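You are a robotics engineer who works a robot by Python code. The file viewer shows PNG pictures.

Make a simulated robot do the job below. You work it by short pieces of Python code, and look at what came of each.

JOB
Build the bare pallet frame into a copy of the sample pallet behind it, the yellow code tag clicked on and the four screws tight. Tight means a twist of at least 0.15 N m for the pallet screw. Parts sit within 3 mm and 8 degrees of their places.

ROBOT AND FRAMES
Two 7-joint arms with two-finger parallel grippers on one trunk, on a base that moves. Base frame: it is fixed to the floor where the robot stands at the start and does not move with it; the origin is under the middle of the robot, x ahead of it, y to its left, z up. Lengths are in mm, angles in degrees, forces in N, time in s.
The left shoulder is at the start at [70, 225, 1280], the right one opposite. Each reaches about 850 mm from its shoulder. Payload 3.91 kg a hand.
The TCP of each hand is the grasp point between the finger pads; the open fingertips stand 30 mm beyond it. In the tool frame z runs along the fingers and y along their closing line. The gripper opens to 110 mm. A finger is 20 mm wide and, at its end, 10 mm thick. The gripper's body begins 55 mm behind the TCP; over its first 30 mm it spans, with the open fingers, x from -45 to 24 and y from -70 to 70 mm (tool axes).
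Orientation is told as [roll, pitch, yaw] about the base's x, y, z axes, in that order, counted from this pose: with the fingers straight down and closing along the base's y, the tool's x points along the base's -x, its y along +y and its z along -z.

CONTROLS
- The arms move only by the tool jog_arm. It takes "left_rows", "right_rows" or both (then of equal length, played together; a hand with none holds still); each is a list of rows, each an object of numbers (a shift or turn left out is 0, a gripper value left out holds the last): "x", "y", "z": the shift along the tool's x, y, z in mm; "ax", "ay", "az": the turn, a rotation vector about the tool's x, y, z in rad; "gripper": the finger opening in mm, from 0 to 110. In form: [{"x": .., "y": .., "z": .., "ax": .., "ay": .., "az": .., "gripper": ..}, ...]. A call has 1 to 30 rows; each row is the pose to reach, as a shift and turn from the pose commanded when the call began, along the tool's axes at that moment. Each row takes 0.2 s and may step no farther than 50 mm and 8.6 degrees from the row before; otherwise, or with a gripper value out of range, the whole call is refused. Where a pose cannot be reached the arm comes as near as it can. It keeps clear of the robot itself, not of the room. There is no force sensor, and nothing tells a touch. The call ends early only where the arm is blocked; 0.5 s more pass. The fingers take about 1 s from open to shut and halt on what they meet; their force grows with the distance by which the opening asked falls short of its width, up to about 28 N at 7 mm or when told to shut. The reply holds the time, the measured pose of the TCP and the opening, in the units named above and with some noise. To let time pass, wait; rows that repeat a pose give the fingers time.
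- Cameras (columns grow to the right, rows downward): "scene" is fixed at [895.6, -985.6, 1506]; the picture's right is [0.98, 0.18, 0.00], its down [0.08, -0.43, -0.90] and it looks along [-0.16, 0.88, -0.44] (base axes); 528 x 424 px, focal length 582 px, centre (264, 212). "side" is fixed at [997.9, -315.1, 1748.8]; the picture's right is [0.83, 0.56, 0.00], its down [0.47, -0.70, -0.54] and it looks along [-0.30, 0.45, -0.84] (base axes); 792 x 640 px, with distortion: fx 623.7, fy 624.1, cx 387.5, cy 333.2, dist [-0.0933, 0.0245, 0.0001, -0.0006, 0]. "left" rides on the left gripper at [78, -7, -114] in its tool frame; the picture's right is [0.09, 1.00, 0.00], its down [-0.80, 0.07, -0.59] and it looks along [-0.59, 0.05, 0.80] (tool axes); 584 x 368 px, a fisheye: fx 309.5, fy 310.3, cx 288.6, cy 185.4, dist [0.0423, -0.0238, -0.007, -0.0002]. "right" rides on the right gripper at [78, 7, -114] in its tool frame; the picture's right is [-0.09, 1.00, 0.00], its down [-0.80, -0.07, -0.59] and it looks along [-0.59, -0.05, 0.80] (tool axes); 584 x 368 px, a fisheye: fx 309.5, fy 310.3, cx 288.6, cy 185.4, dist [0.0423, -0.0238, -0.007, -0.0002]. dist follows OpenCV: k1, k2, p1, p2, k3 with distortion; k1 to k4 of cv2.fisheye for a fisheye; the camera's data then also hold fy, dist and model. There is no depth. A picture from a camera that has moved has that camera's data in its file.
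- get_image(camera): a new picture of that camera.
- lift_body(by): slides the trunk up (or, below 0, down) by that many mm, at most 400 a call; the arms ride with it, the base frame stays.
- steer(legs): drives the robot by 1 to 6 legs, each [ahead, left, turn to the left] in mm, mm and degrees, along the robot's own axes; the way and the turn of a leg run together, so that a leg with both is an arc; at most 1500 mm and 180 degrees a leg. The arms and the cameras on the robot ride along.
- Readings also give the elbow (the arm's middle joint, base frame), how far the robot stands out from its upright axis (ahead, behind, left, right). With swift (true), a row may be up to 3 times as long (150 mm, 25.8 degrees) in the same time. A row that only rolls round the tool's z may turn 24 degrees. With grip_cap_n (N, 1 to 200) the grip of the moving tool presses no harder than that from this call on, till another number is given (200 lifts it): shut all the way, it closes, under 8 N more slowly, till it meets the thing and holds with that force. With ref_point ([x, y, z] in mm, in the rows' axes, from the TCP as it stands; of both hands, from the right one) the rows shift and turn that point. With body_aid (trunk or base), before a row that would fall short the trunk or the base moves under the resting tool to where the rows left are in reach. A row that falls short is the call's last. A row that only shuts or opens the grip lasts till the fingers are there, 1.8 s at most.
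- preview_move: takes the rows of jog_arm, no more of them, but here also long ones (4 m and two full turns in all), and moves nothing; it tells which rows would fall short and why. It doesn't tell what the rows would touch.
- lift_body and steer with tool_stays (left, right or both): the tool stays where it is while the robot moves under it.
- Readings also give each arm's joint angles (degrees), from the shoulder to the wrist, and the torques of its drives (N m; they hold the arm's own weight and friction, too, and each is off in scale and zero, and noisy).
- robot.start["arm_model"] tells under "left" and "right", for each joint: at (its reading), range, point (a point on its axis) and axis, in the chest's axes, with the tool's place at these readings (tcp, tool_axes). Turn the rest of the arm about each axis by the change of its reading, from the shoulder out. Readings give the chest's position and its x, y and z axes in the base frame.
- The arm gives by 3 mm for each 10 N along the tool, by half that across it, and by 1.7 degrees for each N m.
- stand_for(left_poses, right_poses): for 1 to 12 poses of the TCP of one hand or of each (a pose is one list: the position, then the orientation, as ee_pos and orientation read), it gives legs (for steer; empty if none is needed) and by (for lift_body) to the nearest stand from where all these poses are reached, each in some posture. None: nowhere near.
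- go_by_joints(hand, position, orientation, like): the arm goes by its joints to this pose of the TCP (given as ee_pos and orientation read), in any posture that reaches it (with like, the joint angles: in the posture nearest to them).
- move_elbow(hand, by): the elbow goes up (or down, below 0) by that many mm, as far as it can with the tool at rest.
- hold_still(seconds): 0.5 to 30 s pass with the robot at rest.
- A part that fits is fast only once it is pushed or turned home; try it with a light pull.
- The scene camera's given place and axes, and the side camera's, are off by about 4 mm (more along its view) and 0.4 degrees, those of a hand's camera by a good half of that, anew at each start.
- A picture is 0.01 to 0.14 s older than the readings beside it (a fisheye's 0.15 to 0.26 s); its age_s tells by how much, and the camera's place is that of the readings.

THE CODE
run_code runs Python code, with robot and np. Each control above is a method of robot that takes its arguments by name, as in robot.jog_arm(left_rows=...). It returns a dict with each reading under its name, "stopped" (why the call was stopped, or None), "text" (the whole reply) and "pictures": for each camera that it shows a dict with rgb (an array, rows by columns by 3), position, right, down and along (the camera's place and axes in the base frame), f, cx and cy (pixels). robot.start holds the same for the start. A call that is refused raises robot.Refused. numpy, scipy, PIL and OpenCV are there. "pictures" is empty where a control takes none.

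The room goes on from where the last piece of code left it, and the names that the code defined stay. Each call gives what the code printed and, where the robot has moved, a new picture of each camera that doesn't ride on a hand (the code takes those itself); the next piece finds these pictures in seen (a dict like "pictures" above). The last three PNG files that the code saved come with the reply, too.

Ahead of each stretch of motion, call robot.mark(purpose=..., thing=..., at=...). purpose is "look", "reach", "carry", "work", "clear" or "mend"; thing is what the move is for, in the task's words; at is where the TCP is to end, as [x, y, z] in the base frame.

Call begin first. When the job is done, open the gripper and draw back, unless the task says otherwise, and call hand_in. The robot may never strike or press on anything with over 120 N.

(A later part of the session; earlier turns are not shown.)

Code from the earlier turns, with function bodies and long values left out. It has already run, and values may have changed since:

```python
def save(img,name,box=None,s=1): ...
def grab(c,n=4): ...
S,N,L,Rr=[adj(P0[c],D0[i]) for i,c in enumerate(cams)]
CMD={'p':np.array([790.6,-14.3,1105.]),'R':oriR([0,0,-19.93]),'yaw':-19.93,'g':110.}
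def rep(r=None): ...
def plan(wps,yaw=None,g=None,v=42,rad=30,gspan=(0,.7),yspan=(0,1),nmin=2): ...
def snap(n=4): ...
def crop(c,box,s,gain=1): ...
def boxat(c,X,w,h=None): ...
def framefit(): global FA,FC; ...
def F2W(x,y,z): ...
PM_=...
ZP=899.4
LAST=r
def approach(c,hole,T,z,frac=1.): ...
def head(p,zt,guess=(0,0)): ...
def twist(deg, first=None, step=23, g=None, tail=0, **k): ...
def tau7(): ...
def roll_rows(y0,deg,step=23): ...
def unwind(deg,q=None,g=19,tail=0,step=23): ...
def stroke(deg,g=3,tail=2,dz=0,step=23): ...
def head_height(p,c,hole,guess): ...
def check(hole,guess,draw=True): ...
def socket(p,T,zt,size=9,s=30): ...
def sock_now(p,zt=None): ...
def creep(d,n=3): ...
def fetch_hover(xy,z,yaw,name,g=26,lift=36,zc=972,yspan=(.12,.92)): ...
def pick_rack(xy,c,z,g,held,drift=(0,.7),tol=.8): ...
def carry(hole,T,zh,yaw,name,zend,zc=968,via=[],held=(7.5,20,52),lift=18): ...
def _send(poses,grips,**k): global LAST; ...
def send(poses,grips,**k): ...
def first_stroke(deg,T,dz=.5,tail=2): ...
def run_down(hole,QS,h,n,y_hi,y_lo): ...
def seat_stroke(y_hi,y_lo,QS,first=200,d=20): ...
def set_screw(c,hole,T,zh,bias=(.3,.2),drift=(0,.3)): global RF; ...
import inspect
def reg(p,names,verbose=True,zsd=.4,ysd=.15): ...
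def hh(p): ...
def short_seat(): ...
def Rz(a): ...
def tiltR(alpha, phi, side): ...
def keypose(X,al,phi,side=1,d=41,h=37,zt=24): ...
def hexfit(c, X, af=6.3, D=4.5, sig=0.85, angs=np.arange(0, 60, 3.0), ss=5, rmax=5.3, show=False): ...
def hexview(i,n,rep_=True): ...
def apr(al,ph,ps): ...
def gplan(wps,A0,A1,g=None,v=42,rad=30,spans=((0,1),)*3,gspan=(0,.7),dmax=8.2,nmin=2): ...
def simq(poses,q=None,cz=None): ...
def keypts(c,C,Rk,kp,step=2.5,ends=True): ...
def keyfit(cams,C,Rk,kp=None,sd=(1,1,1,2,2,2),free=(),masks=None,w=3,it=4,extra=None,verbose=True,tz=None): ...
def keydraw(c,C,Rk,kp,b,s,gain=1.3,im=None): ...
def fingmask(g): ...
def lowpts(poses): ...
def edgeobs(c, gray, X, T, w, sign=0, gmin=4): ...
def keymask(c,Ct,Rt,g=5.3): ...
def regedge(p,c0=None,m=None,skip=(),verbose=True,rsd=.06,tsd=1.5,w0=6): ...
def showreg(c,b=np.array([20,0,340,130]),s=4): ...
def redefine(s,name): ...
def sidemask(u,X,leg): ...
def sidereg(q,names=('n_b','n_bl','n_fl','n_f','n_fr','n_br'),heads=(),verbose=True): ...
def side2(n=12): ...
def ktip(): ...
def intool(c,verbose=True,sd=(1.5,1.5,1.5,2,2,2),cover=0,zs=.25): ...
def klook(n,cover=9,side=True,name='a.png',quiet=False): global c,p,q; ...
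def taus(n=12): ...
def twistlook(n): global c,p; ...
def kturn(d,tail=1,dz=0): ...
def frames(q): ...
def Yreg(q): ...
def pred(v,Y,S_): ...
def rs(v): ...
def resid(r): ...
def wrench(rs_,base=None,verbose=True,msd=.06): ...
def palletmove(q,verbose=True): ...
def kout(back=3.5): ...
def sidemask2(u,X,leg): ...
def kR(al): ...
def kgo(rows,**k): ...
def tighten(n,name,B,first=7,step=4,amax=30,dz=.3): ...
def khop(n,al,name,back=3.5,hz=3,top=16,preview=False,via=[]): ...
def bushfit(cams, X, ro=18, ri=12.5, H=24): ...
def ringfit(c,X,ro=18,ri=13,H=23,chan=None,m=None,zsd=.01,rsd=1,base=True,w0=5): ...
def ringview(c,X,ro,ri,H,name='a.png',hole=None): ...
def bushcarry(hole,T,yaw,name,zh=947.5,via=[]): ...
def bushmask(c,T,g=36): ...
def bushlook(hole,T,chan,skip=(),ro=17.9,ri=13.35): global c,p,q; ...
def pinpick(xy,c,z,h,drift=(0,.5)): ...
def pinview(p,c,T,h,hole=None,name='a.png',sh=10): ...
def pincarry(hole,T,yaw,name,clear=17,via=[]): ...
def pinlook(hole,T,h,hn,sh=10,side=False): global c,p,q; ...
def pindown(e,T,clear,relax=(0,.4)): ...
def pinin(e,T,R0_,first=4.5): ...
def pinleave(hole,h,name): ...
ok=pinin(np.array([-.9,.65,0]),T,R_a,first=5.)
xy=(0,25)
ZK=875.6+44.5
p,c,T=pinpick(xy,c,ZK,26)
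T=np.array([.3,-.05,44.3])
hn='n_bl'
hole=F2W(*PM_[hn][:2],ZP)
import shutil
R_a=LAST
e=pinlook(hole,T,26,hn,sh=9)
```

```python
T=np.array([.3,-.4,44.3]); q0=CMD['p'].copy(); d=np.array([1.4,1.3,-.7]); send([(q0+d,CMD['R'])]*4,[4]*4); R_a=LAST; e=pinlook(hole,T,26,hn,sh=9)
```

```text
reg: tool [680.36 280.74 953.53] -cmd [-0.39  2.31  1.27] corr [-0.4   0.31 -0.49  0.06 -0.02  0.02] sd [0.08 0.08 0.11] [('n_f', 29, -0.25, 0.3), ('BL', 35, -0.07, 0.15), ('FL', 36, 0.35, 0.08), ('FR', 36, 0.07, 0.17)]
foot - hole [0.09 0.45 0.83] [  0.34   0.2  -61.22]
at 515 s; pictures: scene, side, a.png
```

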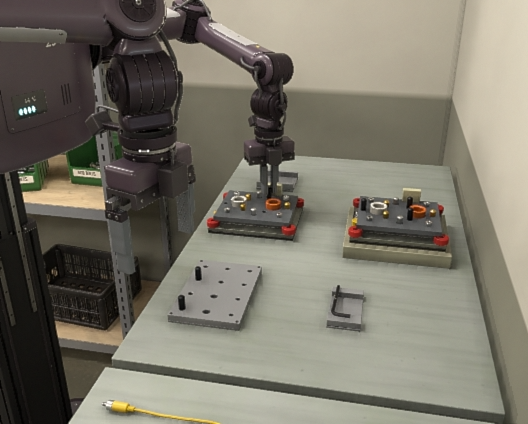

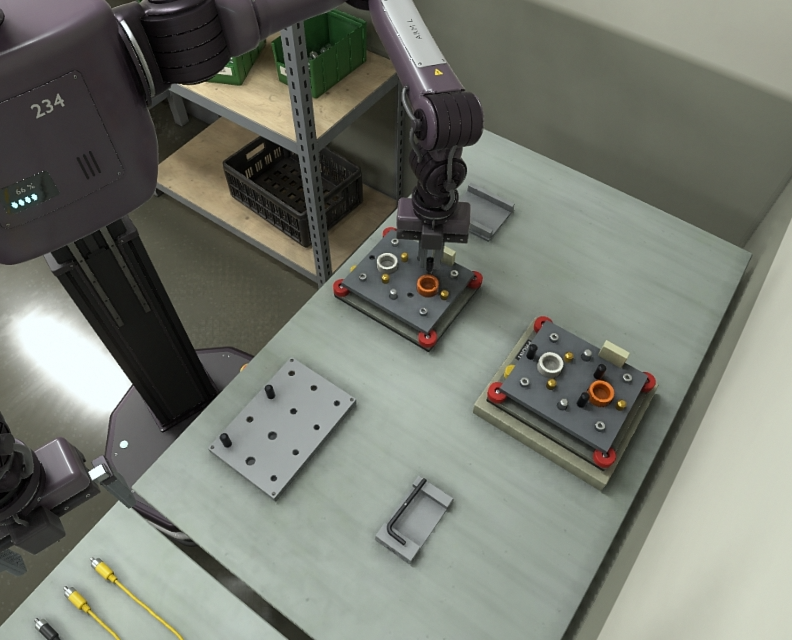

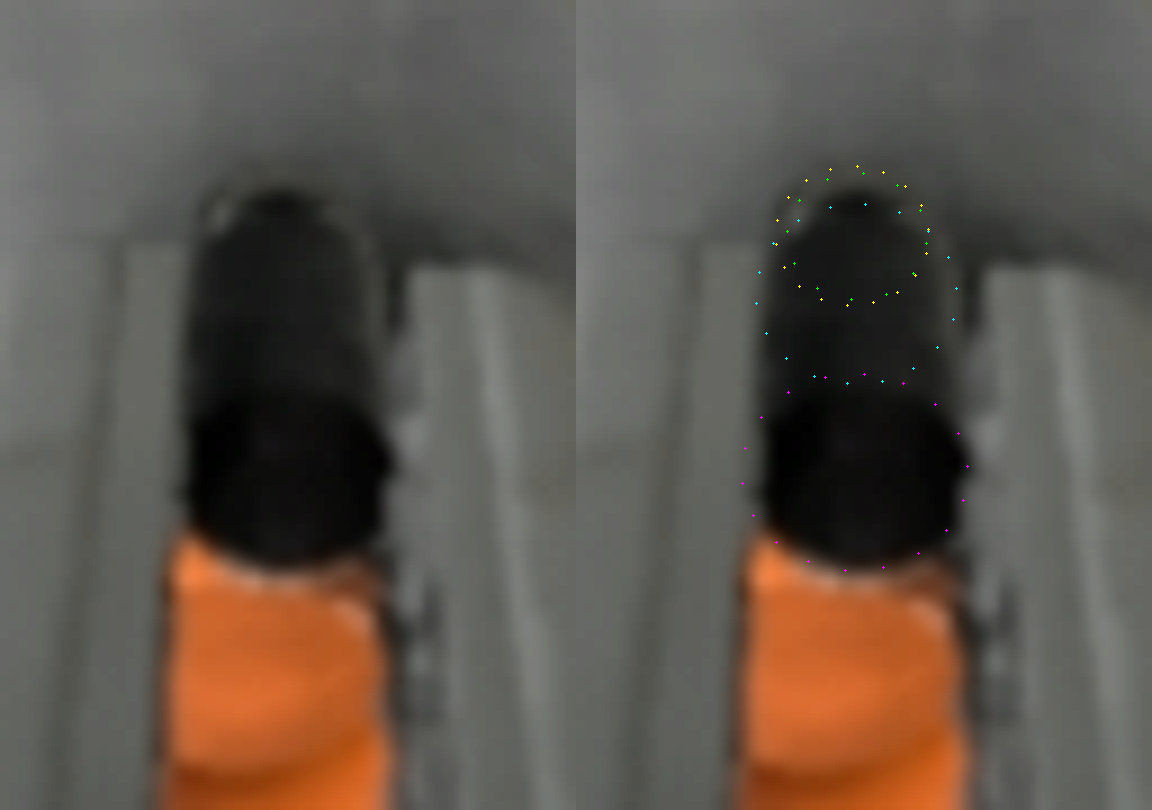

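```python
ok=pinin(np.array([.05,.25,0]),T,R_a,first=4.5); e=pinlook(hole,T,26,hn,sh=0)
assert ok and e[2]<1.8
pinleave(hole,26,'black pin'); xy=(-46,25)
p,c=fetch_hover(xy,ZK,-100,'black pin',g=26,zc=974)
p,c,T=pinpick(xy,c,ZK,26); pinview(p,c,T,26,name='b.png')
```

```text
half way: F [ 1.1  -0.5  -1.53] z lag 1.2
t 517.5 cmd [680.71 278.18 942.03] -61 meas [679.7, 279.7, 945.1] [0.2, 0.1, -61.3] w 12.1 
  q [99.5, 96.5, -118.2, 112.2, -72.7, -8.2, 63.4] tau [6.12, -1.4, 8.47, 0.29, 0.12, -0.52, -0.12] chest [225.8, -39.4, 1308.4]
F [ 1.36  0.96 -0.75]
reg: tool [680.88 280.66 943.93] -cmd [0.17 2.48 1.9 ] corr [ 0.04 -0.07 -0.28  0.11 -0.03  0.01] sd [0.08 0.08 0.1 ] [('n_f', 30, -0.27, 0.38), ('BL', 33, -0.24, 0.14), ('FL', 36, 0.41, 0.08), ('FR', 36, 0.07, 0.21)]
foot - hole [0.55 0.27 0.23] [  0.28   0.16 -61.23]
t 521.7 cmd [595.07 -49.05 934.  ] -100 meas [593.7, -49.6, 936.7] [0.3, 0.1, -100.0] w 25.8 
  q [92.1, 34.6, -115.0, 119.9, -68.4, -10.4, 92.8] tau [13.48, 0.33, 7.25, 1.67, 0.19, -0.17, -0.16] chest [226.2, -40.1, 1307.6]
on rack: tool [594.13 -49.11 938.59] R [-46.94  24.72] [  0.25   0.1  -99.99] -cmd [-0.94 -0.06  4.59] corr [-0.59  0.26  2.37] [((-46, -25), [-0.3, 0.4], 5.0), ((-46, 25), [0.2, -0.0], 6.3), ((-46, 75), [0.3, 0.2], 5.6), ((0, 25), [0.1, -0.3], 5.2), ((0, 75), [-0.4, -0.1], 5.1), ((46, -25), [0.1, -0.2], 4.8), ((46, 25), [-0.3, 0.1], 4.3), ((46, 75), [-0.6, 0.1], 4.4), ((-61, 93), [0.2, 0.1], 2.9), ((61, 93), [0.3, -0.1], 2.8)]
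before closing [-0.03 -1.32 46.48] z 922.0897030230834 921.4
t 524.1 cmd [595.24 -49.16 918.  ] -100 meas [594.1, -48.9, 919.0] [0.2, 0.1, -99.9] w 11.6 
  q [90.1, 34.3, -116.1, 118.0, -66.7, -12.2, 91.1] tau [14.0, -0.11, 7.38, 1.44, 0.08, -0.14, -0.13] chest [226.8, -40.9, 1309.4]
shoulder in tool [-1.02 -0.49 45.51] z 921.12248867196
at 524 s; pictures: scene, side, a.png, b.png
```

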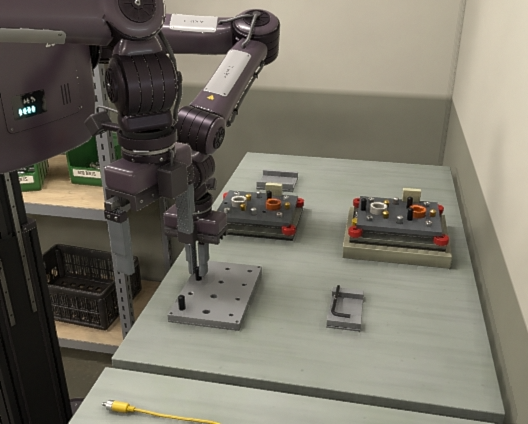

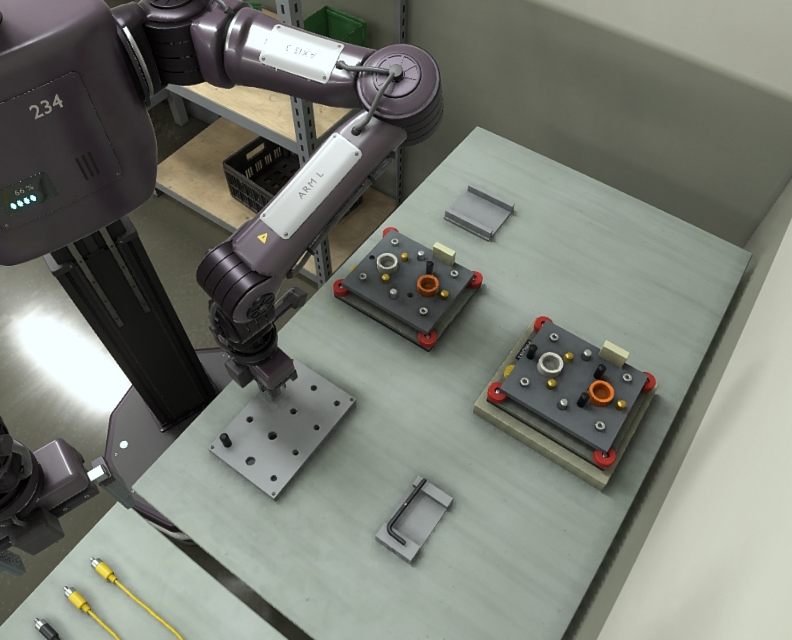

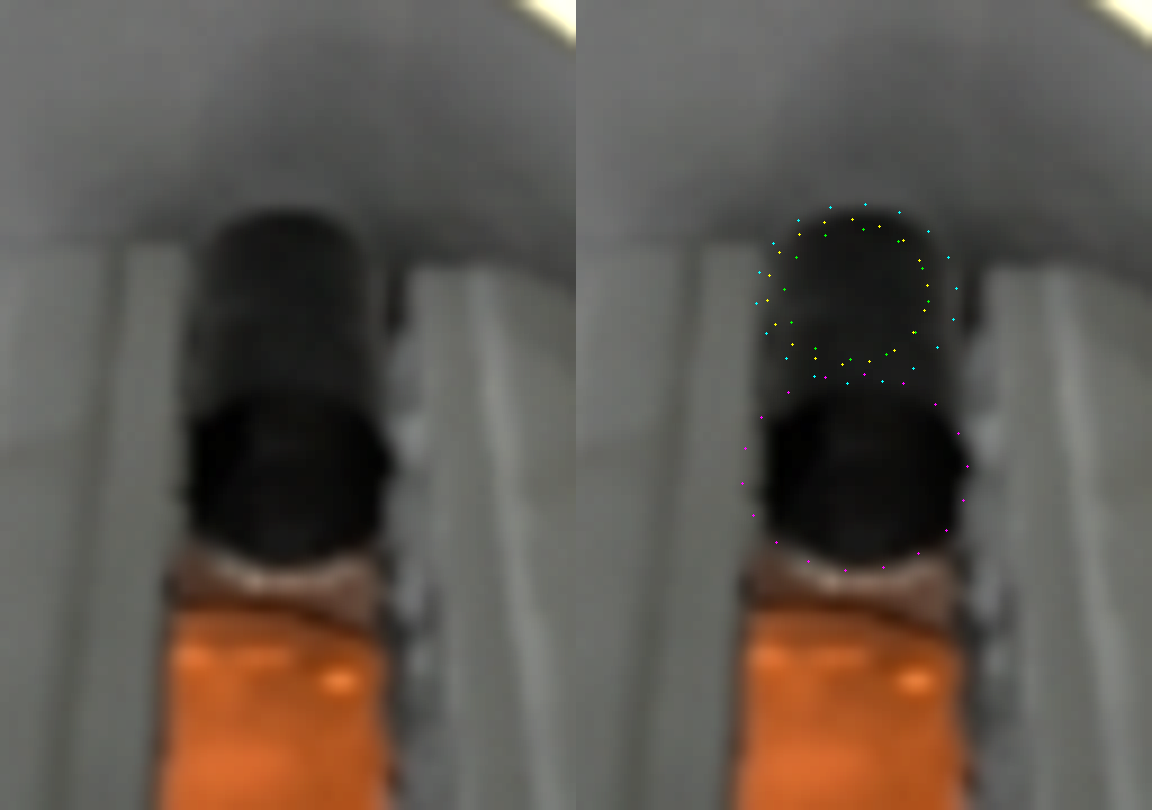

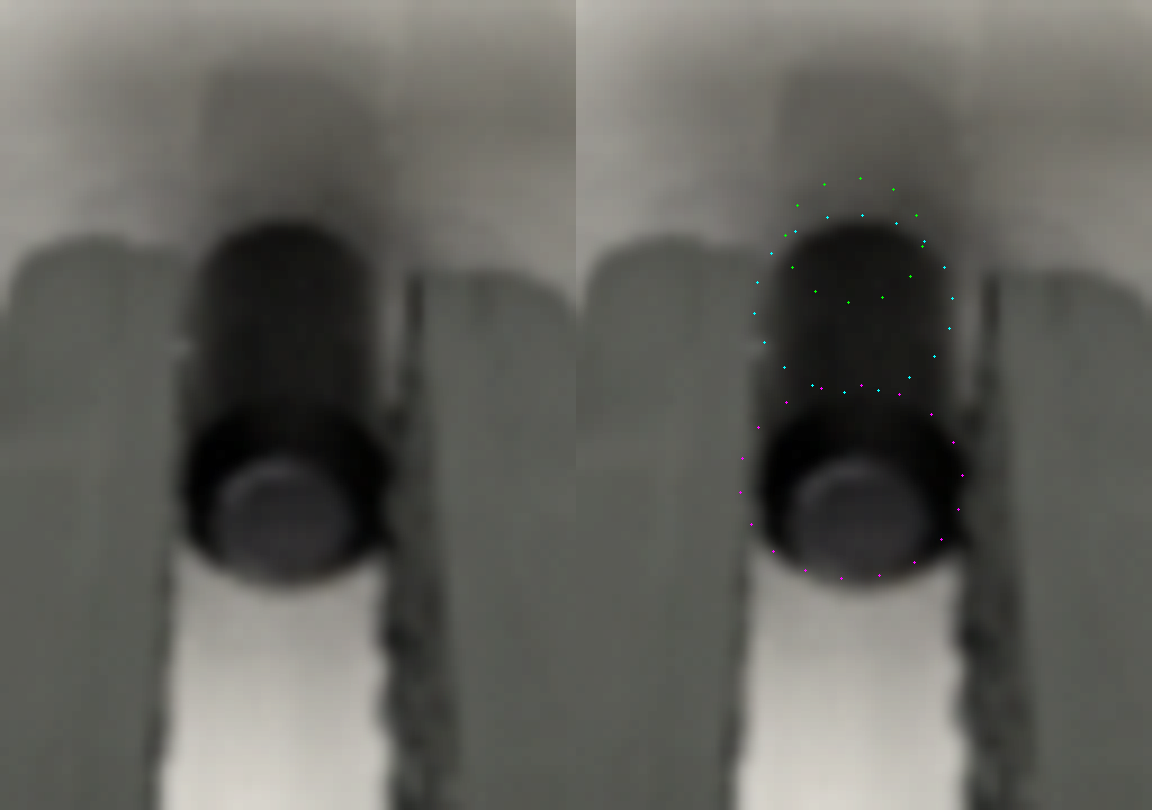

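```python
T=np.array([-.75,-.2,44.7]); hn='n_br'; hole=F2W(*PM_[hn][:2],ZP); OFP=np.array([.4,2.3,1.5])
pincarry(hole,T,-121,'black pin',clear=15); RF=LAST; e=pinlook(hole,T,26,hn,sh=9)
assert np.abs(e[:2]).max()<2.5
shutil.copy('a.png','b.png'); rl=((c['t']-CMD['p'])[:2]-[.3,2.1])*.9; print('relax',rl)
pindown(e,T,10.3,relax=rl); R_a=LAST; e=pinlook(hole,T,26,hn,sh=9)
```

```text
t 527.6 cmd [678.9  221.77 957.6 ] -121 meas [677.3, 223.3, 958.8] [-0.1, 0.4, -120.9] w 11.6 
  q [104.0, 89.3, -121.8, 117.4, -74.1, -8.3, 16.0] tau [7.82, -1.88, 8.03, 0.98, 0.09, -0.05, -0.13] chest [226.7, -39.3, 1309.9]
reg: tool [679.28 224.61 958.59] -cmd [0.38 2.84 0.99] corr [ 0.62  0.1  -0.25 -0.02 -0.   -0.09] sd [0.09 0.11 0.13] [('n_f', 20, -0.2, 0.07), ('BR', 36, 0.03, 0.14), ('FL', 36, 0.25, 0.15), ('FR', 16, 0.03, 0.13)]
foot - hole [0.09 0.86 5.49] [  -0.08    0.35 -120.94]
relax [0.07 0.67]
reg: tool [679.36 224.18 955.32] -cmd [0.47 2.6  1.92] corr [ 0.62  0.21  0.36 -0.01 -0.02 -0.11] sd [0.09 0.1  0.13] [('n_f', 19, -0.16, 0.19), ('BR', 36, -0.04, 0.13), ('FL', 36, 0.27, 0.17), ('FR', 12, -0.08, 0.1)]
foot - hole [0.19 0.42 2.22] [  -0.05    0.36 -120.98]
at 529 s; pictures: scene, side, b.png, a.png
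```

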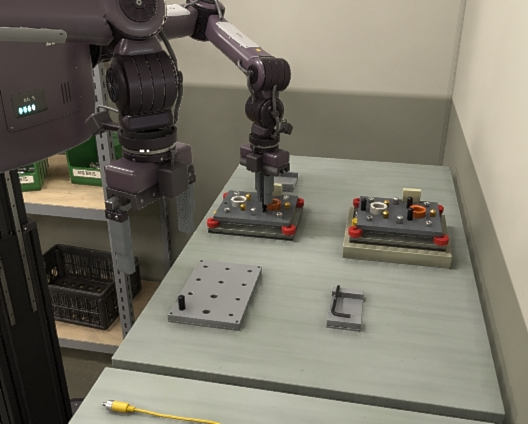

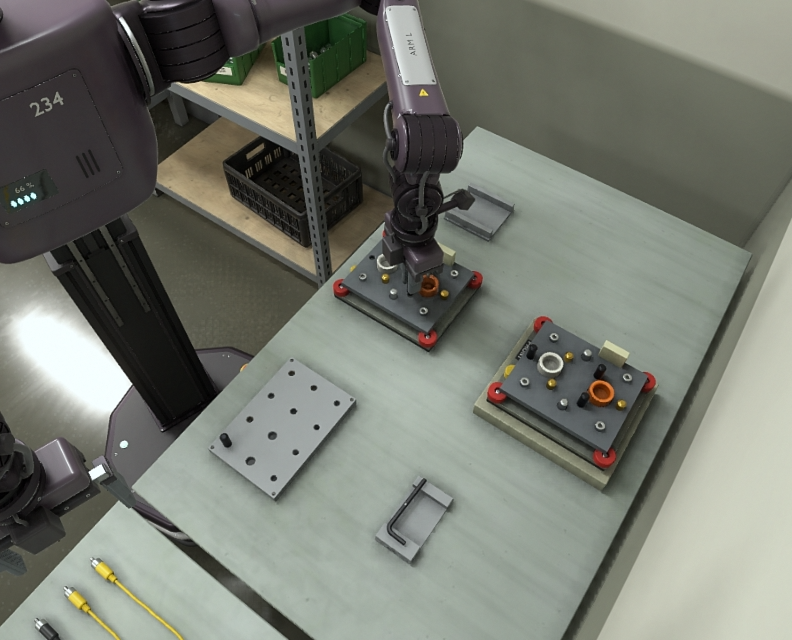

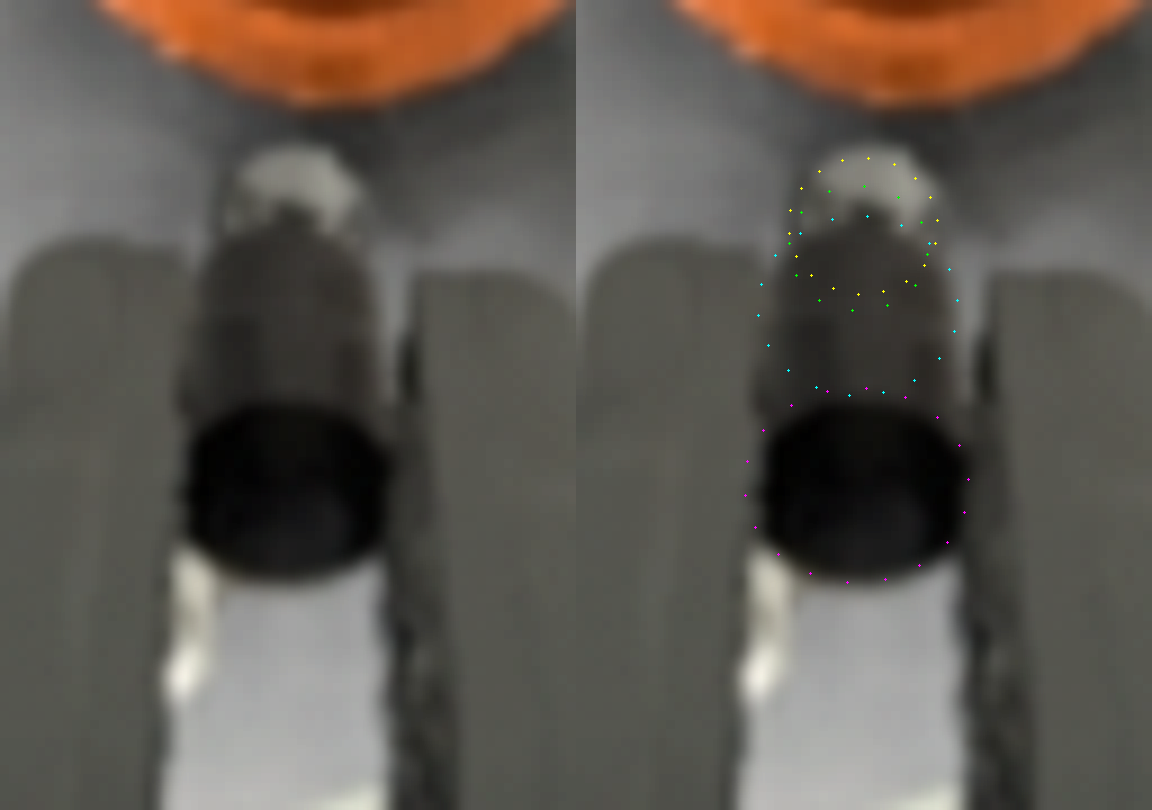

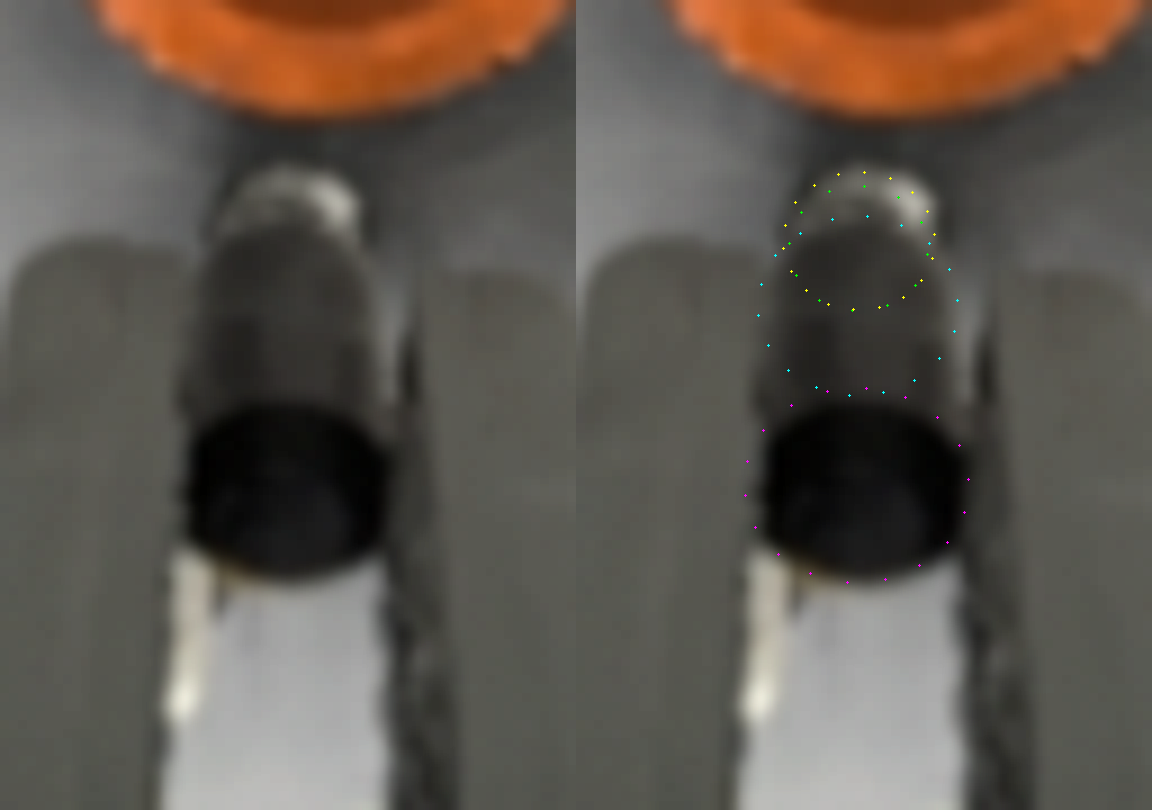

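```python
ok=pinin(np.array([.1,.2,0]),T,R_a,first=5.3); e=pinlook(hole,T,26,hn,sh=0)
assert ok and e[2]<1.8
pinleave(hole,26,'black pin'); xy=(-46,-75)
p,c=fetch_hover(xy,ZK,-130,'black pin',g=26,zc=974)
p,c,T=pinpick(xy,c,ZK,26); pinview(p,c,T,26,name='b.png')
```

```text
half way: F [ 0.79 -0.01 -1.75] z lag 2.8
t 530.7 cmd [678.79 221.37 941.78] -121 meas [679.2, 221.1, 944.6] [0.1, 0.3, -120.8] w 11.6 
  q [102.0, 88.2, -122.7, 116.4, -71.1, -9.1, 15.6] tau [6.63, -1.24, 6.74, 1.39, 0.02, 0.23, -0.1] chest [226.6, -39.5, 1309.9]
F [-0.95 -0.06 -3.33]
reg: tool [679.41 223.78 944.94] -cmd [0.62 2.4  3.15] corr [ 0.35  0.25  1.09 -0.   -0.06 -0.13] sd [0.1  0.1  0.13] [('n_f', 19, -0.3, 0.18), ('BR', 36, -0.04, 0.13), ('FL', 36, 0.3, 0.14)]
foot - hole [ 0.32 -0.12  0.83] [   0.13    0.33 -120.92]
t 535.1 cmd [ 592.72 -149.02  934.  ] -130 meas [592.1, -149.2, 937.4] [0.2, 0.1, -130.2] w 25.3 
  q [92.4, 15.0, -113.6, 104.7, -67.3, -3.9, 68.3] tau [15.01, 0.56, 8.03, 0.43, 0.15, -0.15, -0.13] chest [227.1, -41.7, 1310.5]
on rack: tool [ 592.72 -149.84  937.93] R [-45.98 -76.02] [   0.18    0.13 -130.18] -cmd [-0.   -0.82  3.93] corr [ 0.36 -0.8   1.35] [((-46, -75), [0.0, 0.1], 6.2), ((-46, -25), [0.4, 0.1], 5.3), ((0, -75), [-0.1, -0.2], 6.9), ((46, -75), [-0.4, -0.3], 4.7), ((-61, -93), [-0.0, 0.2], 2.7), ((61, -93), [0.1, 0.0], 2.8)]
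before closing [-1.38  0.02 45.52] z 921.1296365031369 920.2
t 536.8 cmd [ 592.84 -148.61  918.  ] -130 meas [592.4, -148.3, 921.3] [0.2, 0.2, -130.1] w 11.6 
  q [90.6, 14.7, -114.8, 103.3, -66.0, -5.4, 67.2] tau [14.5, -0.33, 7.74, 0.27, 0.16, -0.01, -0.08] chest [227.0, -41.7, 1310.6]
shoulder in tool [-2.07  0.03 45.44] z 921.0551817197291
at 537 s; pictures: scene, side, a.png, b.png
```

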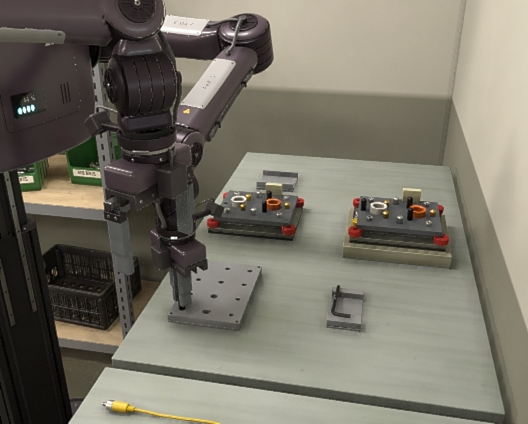

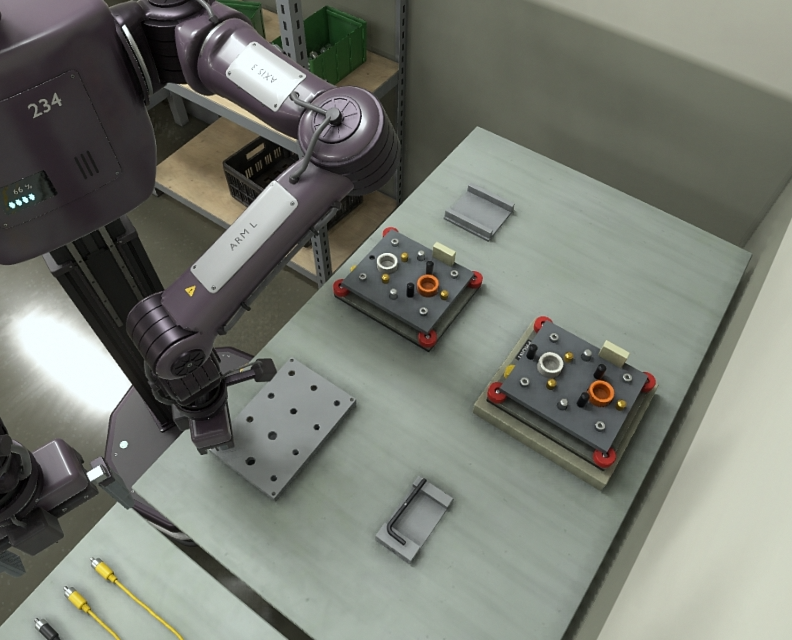

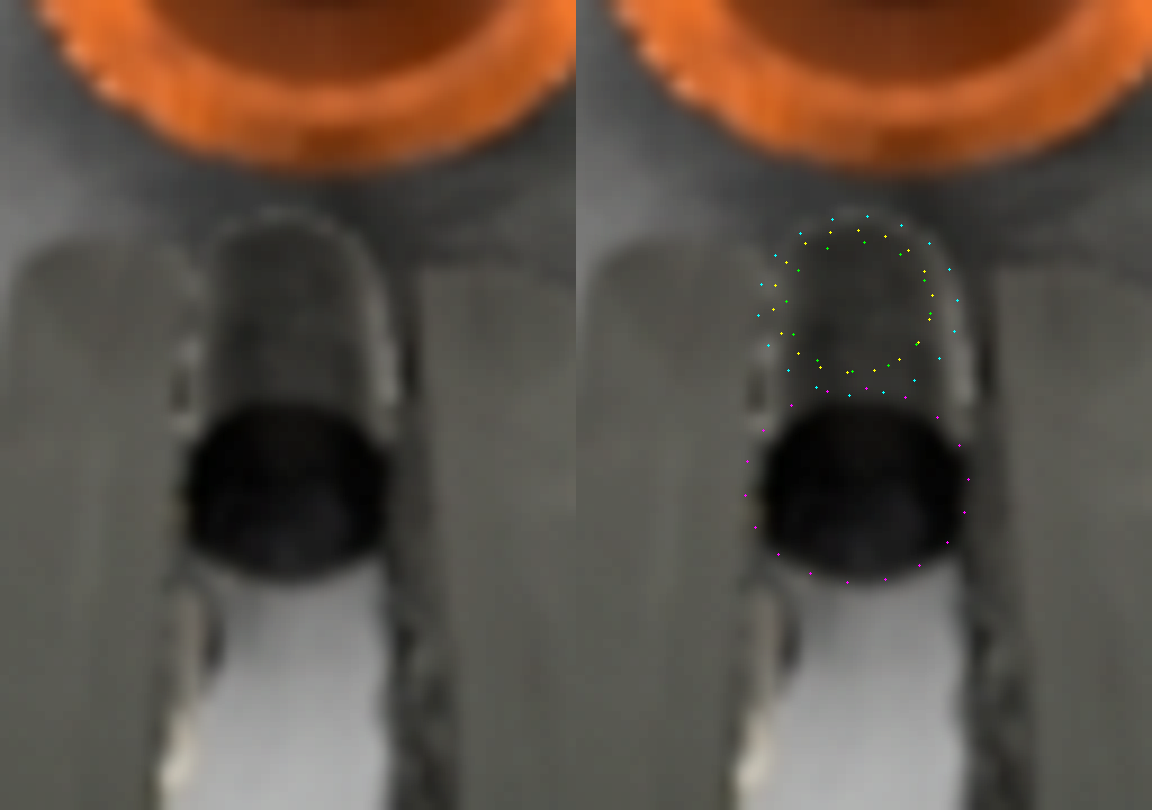

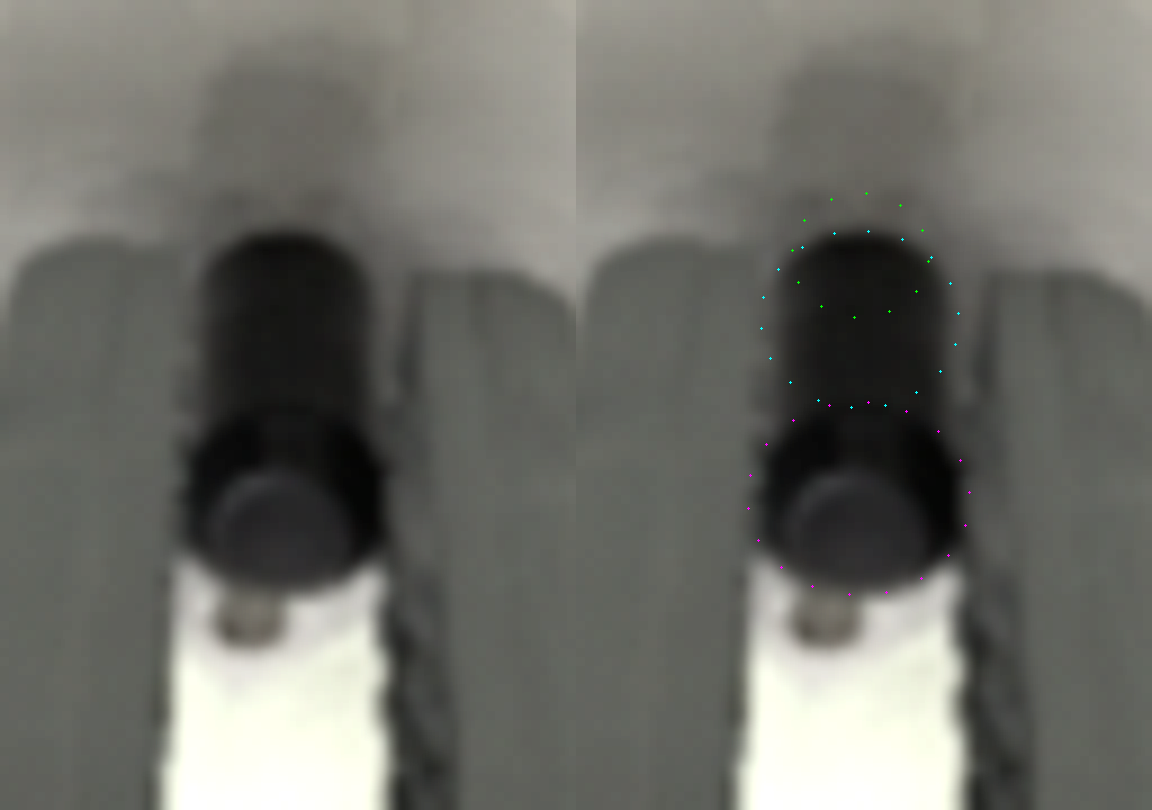

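```python
T=np.array([-1.7,-.2,45.3]); hn='n_f'; hole=F2W(*PM_[hn][:2],ZP)
pincarry(hole,T,-168,'black pin',clear=15); RF=LAST; e=pinlook(hole,T,26,hn,sh=9)
assert np.abs(e[:2]).max()<2.5
shutil.copy('a.png','b.png'); rl=((c['t']-CMD['p'])[:2]-[.6,2.2])*.8; print('relax',rl)
pindown(e,T,10.3,relax=rl); R_a=LAST; e=pinlook(hole,T,26,hn,sh=9)
```

```text
t 541.3 cmd [580.18 252.11 958.2 ] -168 meas [579.9, 252.3, 959.5] [0.0, 0.1, -168.1] w 11.6 
  q [84.4, 109.5, -106.5, 134.1, -72.6, -13.8, -35.8] tau [1.65, 0.78, 6.64, 2.06, 0.03, -0.21, -0.07] chest [226.4, -38.5, 1308.2]
reg: tool [580.74 254.7  959.92] -cmd [0.56 2.58 1.72] corr [0.47 0.38 0.12 0.02 0.   0.05] sd [0.1  0.08 0.18] [('n_f', 11, -0.52, 0.38), ('FL', 36, 0.19, 0.08), ('FR', 36, 0.3, 0.13)]
foot - hole [0.25 0.32 6.22] [  -0.02    0.09 -168.02]
relax [-0.03  0.31]
reg: tool [580.86 254.9  954.63] -cmd [0.96 2.81 1.35] corr [ 0.77  0.04 -0.31  0.02 -0.    0.05] sd [0.1  0.08 0.18] [('FL', 36, 0.25, 0.1), ('FR', 36, 0.27, 0.14)]
foot - hole [0.37 0.55 0.92] [  -0.04    0.1  -167.99]
at 542 s; pictures: scene, side, b.png, a.png
```

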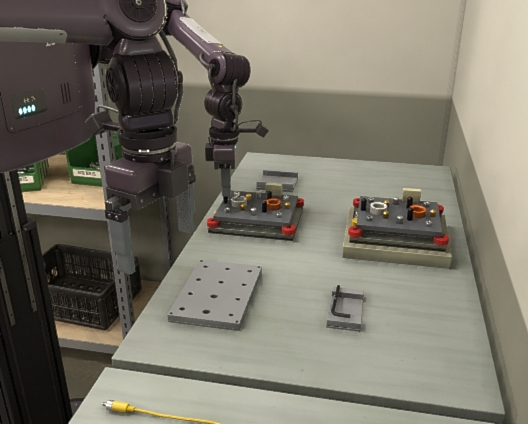

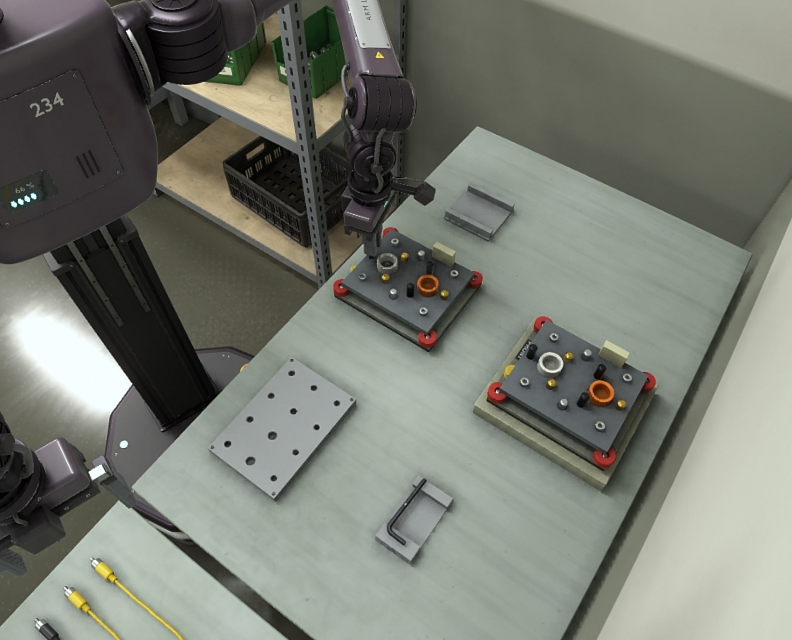

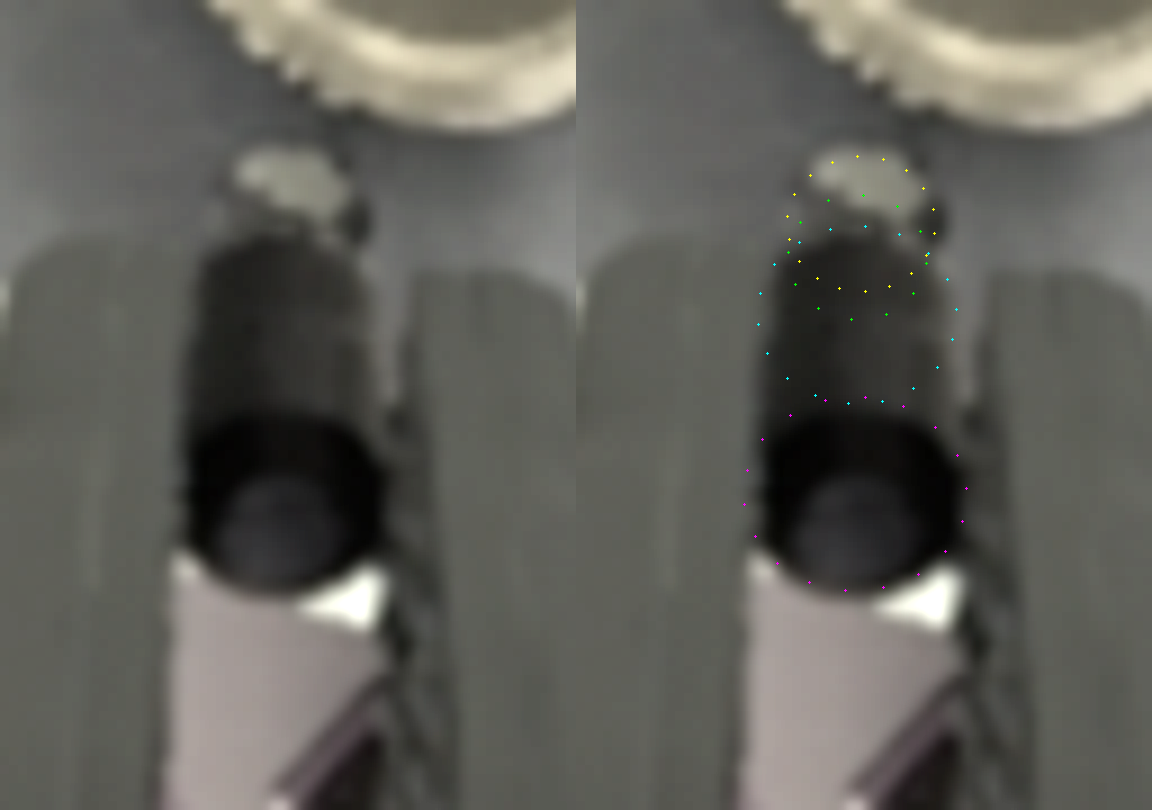

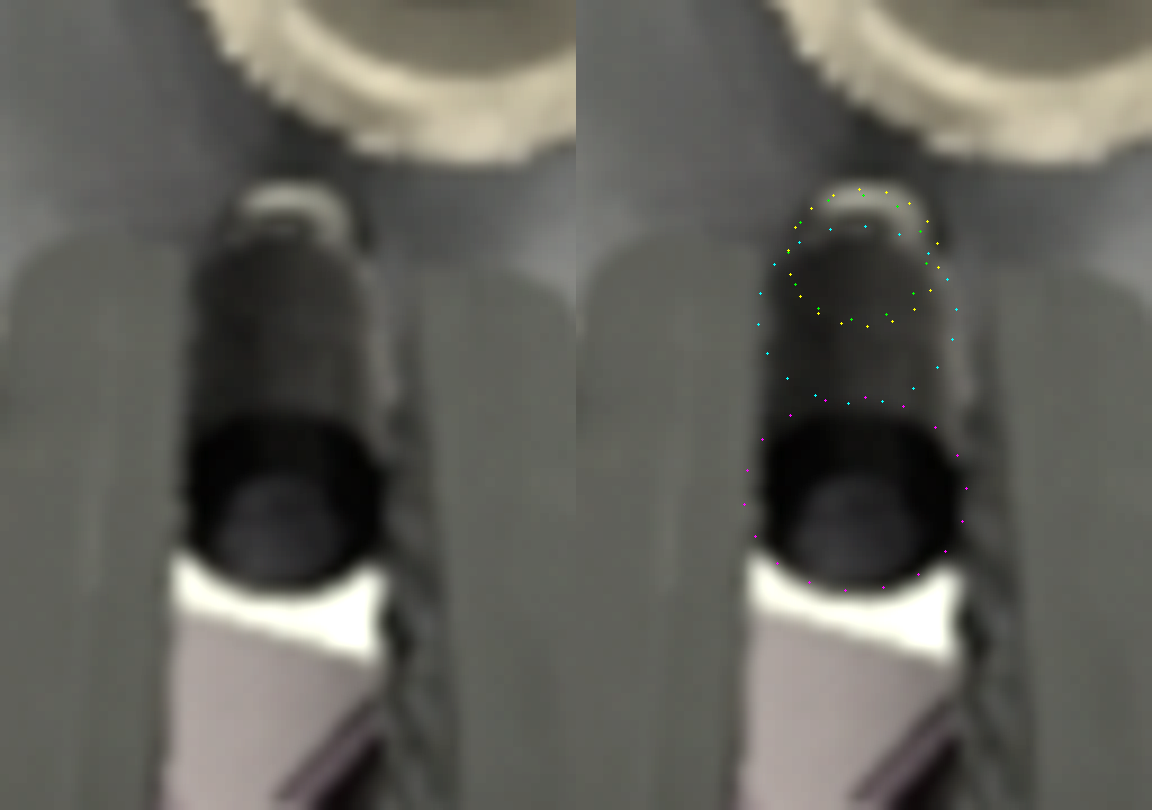

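```python
ok=pinin(np.array([.05,.6,0]),T,R_a,first=4.6); e=pinlook(hole,T,26,hn,sh=0); print(ok)
```

```text
half way: F [-0.58 -2.7  -2.47] z lag 2.2
t 544.3 cmd [579.86 251.5  942.95] -168 meas [579.9, 251.9, 944.7] [-0.2, 0.3, -168.1] w 11.6 
  q [82.9, 108.0, -108.6, 132.8, -69.2, -15.8, -36.5] tau [1.88, 0.92, 5.29, 3.24, 0.28, 1.07, -0.14] chest [226.5, -38.0, 1308.2]
F [-1.44 -2.65 -2.52]
reg: tool [580.73 254.02 945.84] -cmd [0.88 2.52 2.88] corr [0.54 0.23 1.07 0.02 0.   0.05] sd [0.1  0.08 0.19] [('FL', 32, 0.19, 0.14), ('FR', 36, 0.26, 0.11)]
foot - hole [ 0.33 -0.16  1.13] [  -0.24    0.28 -168.02]
True
at 544 s; pictures: scene, side, a.png
```

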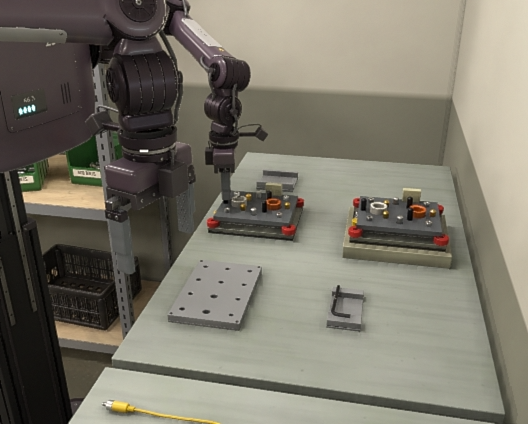

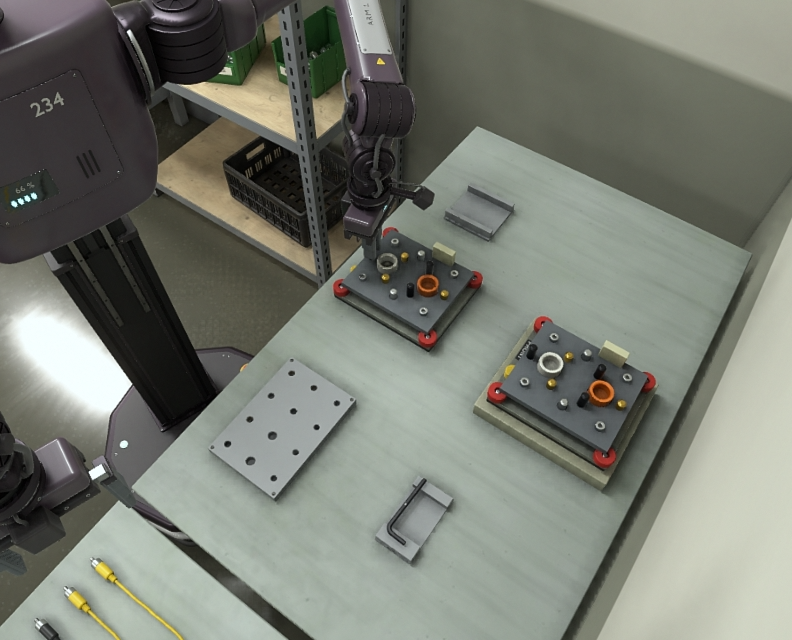

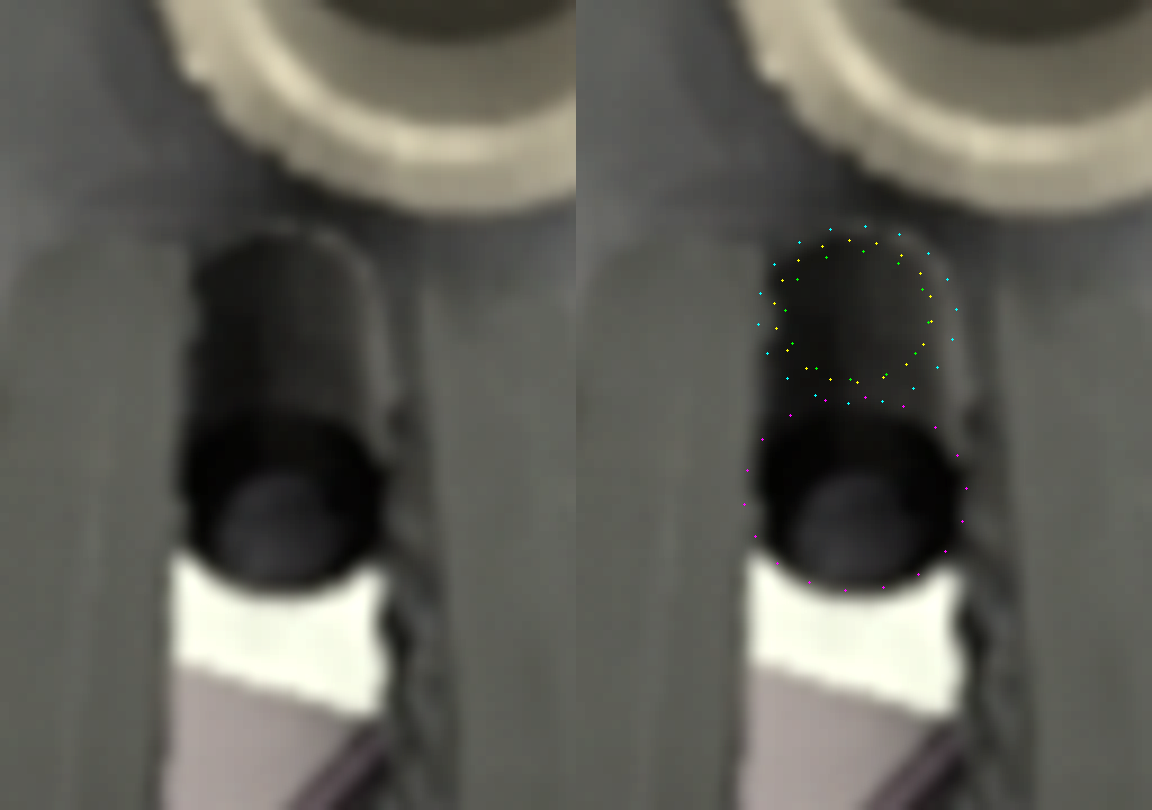

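```python
pinleave(hole,26,'black pin')
for end in([600,360,1050],[600,360,1030],[600,360,1005]):
    poses,gs,y1=plan([CMD['p']+[0,0,40],end],None,70,rad=18,v=30,gspan=(.4,1)); t=send(poses,gs,preview=True)['text']; print(end,t)
    if 'every row' in t: break
robot.mark(purpose='clear',thing='finished pallet',at=[float(v) for v in end])
send(poses+poses[-1:],gs+gs[-1:]); rep()
q=side2(14); sc=grab('scene',14); n_=dict(N); n_['rgb']=sc['rgb']
save(np.hstack([crop(q,boxat(q,np.r_[FC,ZP-8],180,160),4,1.15),crop(q,boxat(q,[985,210,925],200,160),4,1.15)]),'a.png')
save(np.hstack([crop(n_,boxat(n_,np.r_[FC,ZP-8],120,80),6,1.15),crop(n_,boxat(n_,[985,210,925],120,80),6,1.15)]),'b.png')
p=snap(6); save(crop(p,np.array([0,0,584,368]),2,1.2),'c.png'); palletmove(q)
```

```text
[600, 360, 1050] every row is in reach
t 547.6 cmd [ 600.  360. 1050.] -168 meas [599.1, 360.8, 1052.9] [0.2, 0.2, -168.1] w 70.2 
  q [53.3, 126.4, -69.1, 126.1, -69.4, 10.8, -52.3] tau [0.69, 5.3, 6.94, -2.17, 0.2, 0.0, -0.17] chest [224.9, -38.2, 1307.2]
pallet shift [-0.27 -0.31] turn 0.05 [('BL', [-0.2, -0.1]), ('BR', [-0.1, -0.4]), ('FL', [-0.5, -0.3]), ('FR', [-0.3, -0.4])]
at 548 s; pictures: scene, side, a.png, b.png, c.png
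```

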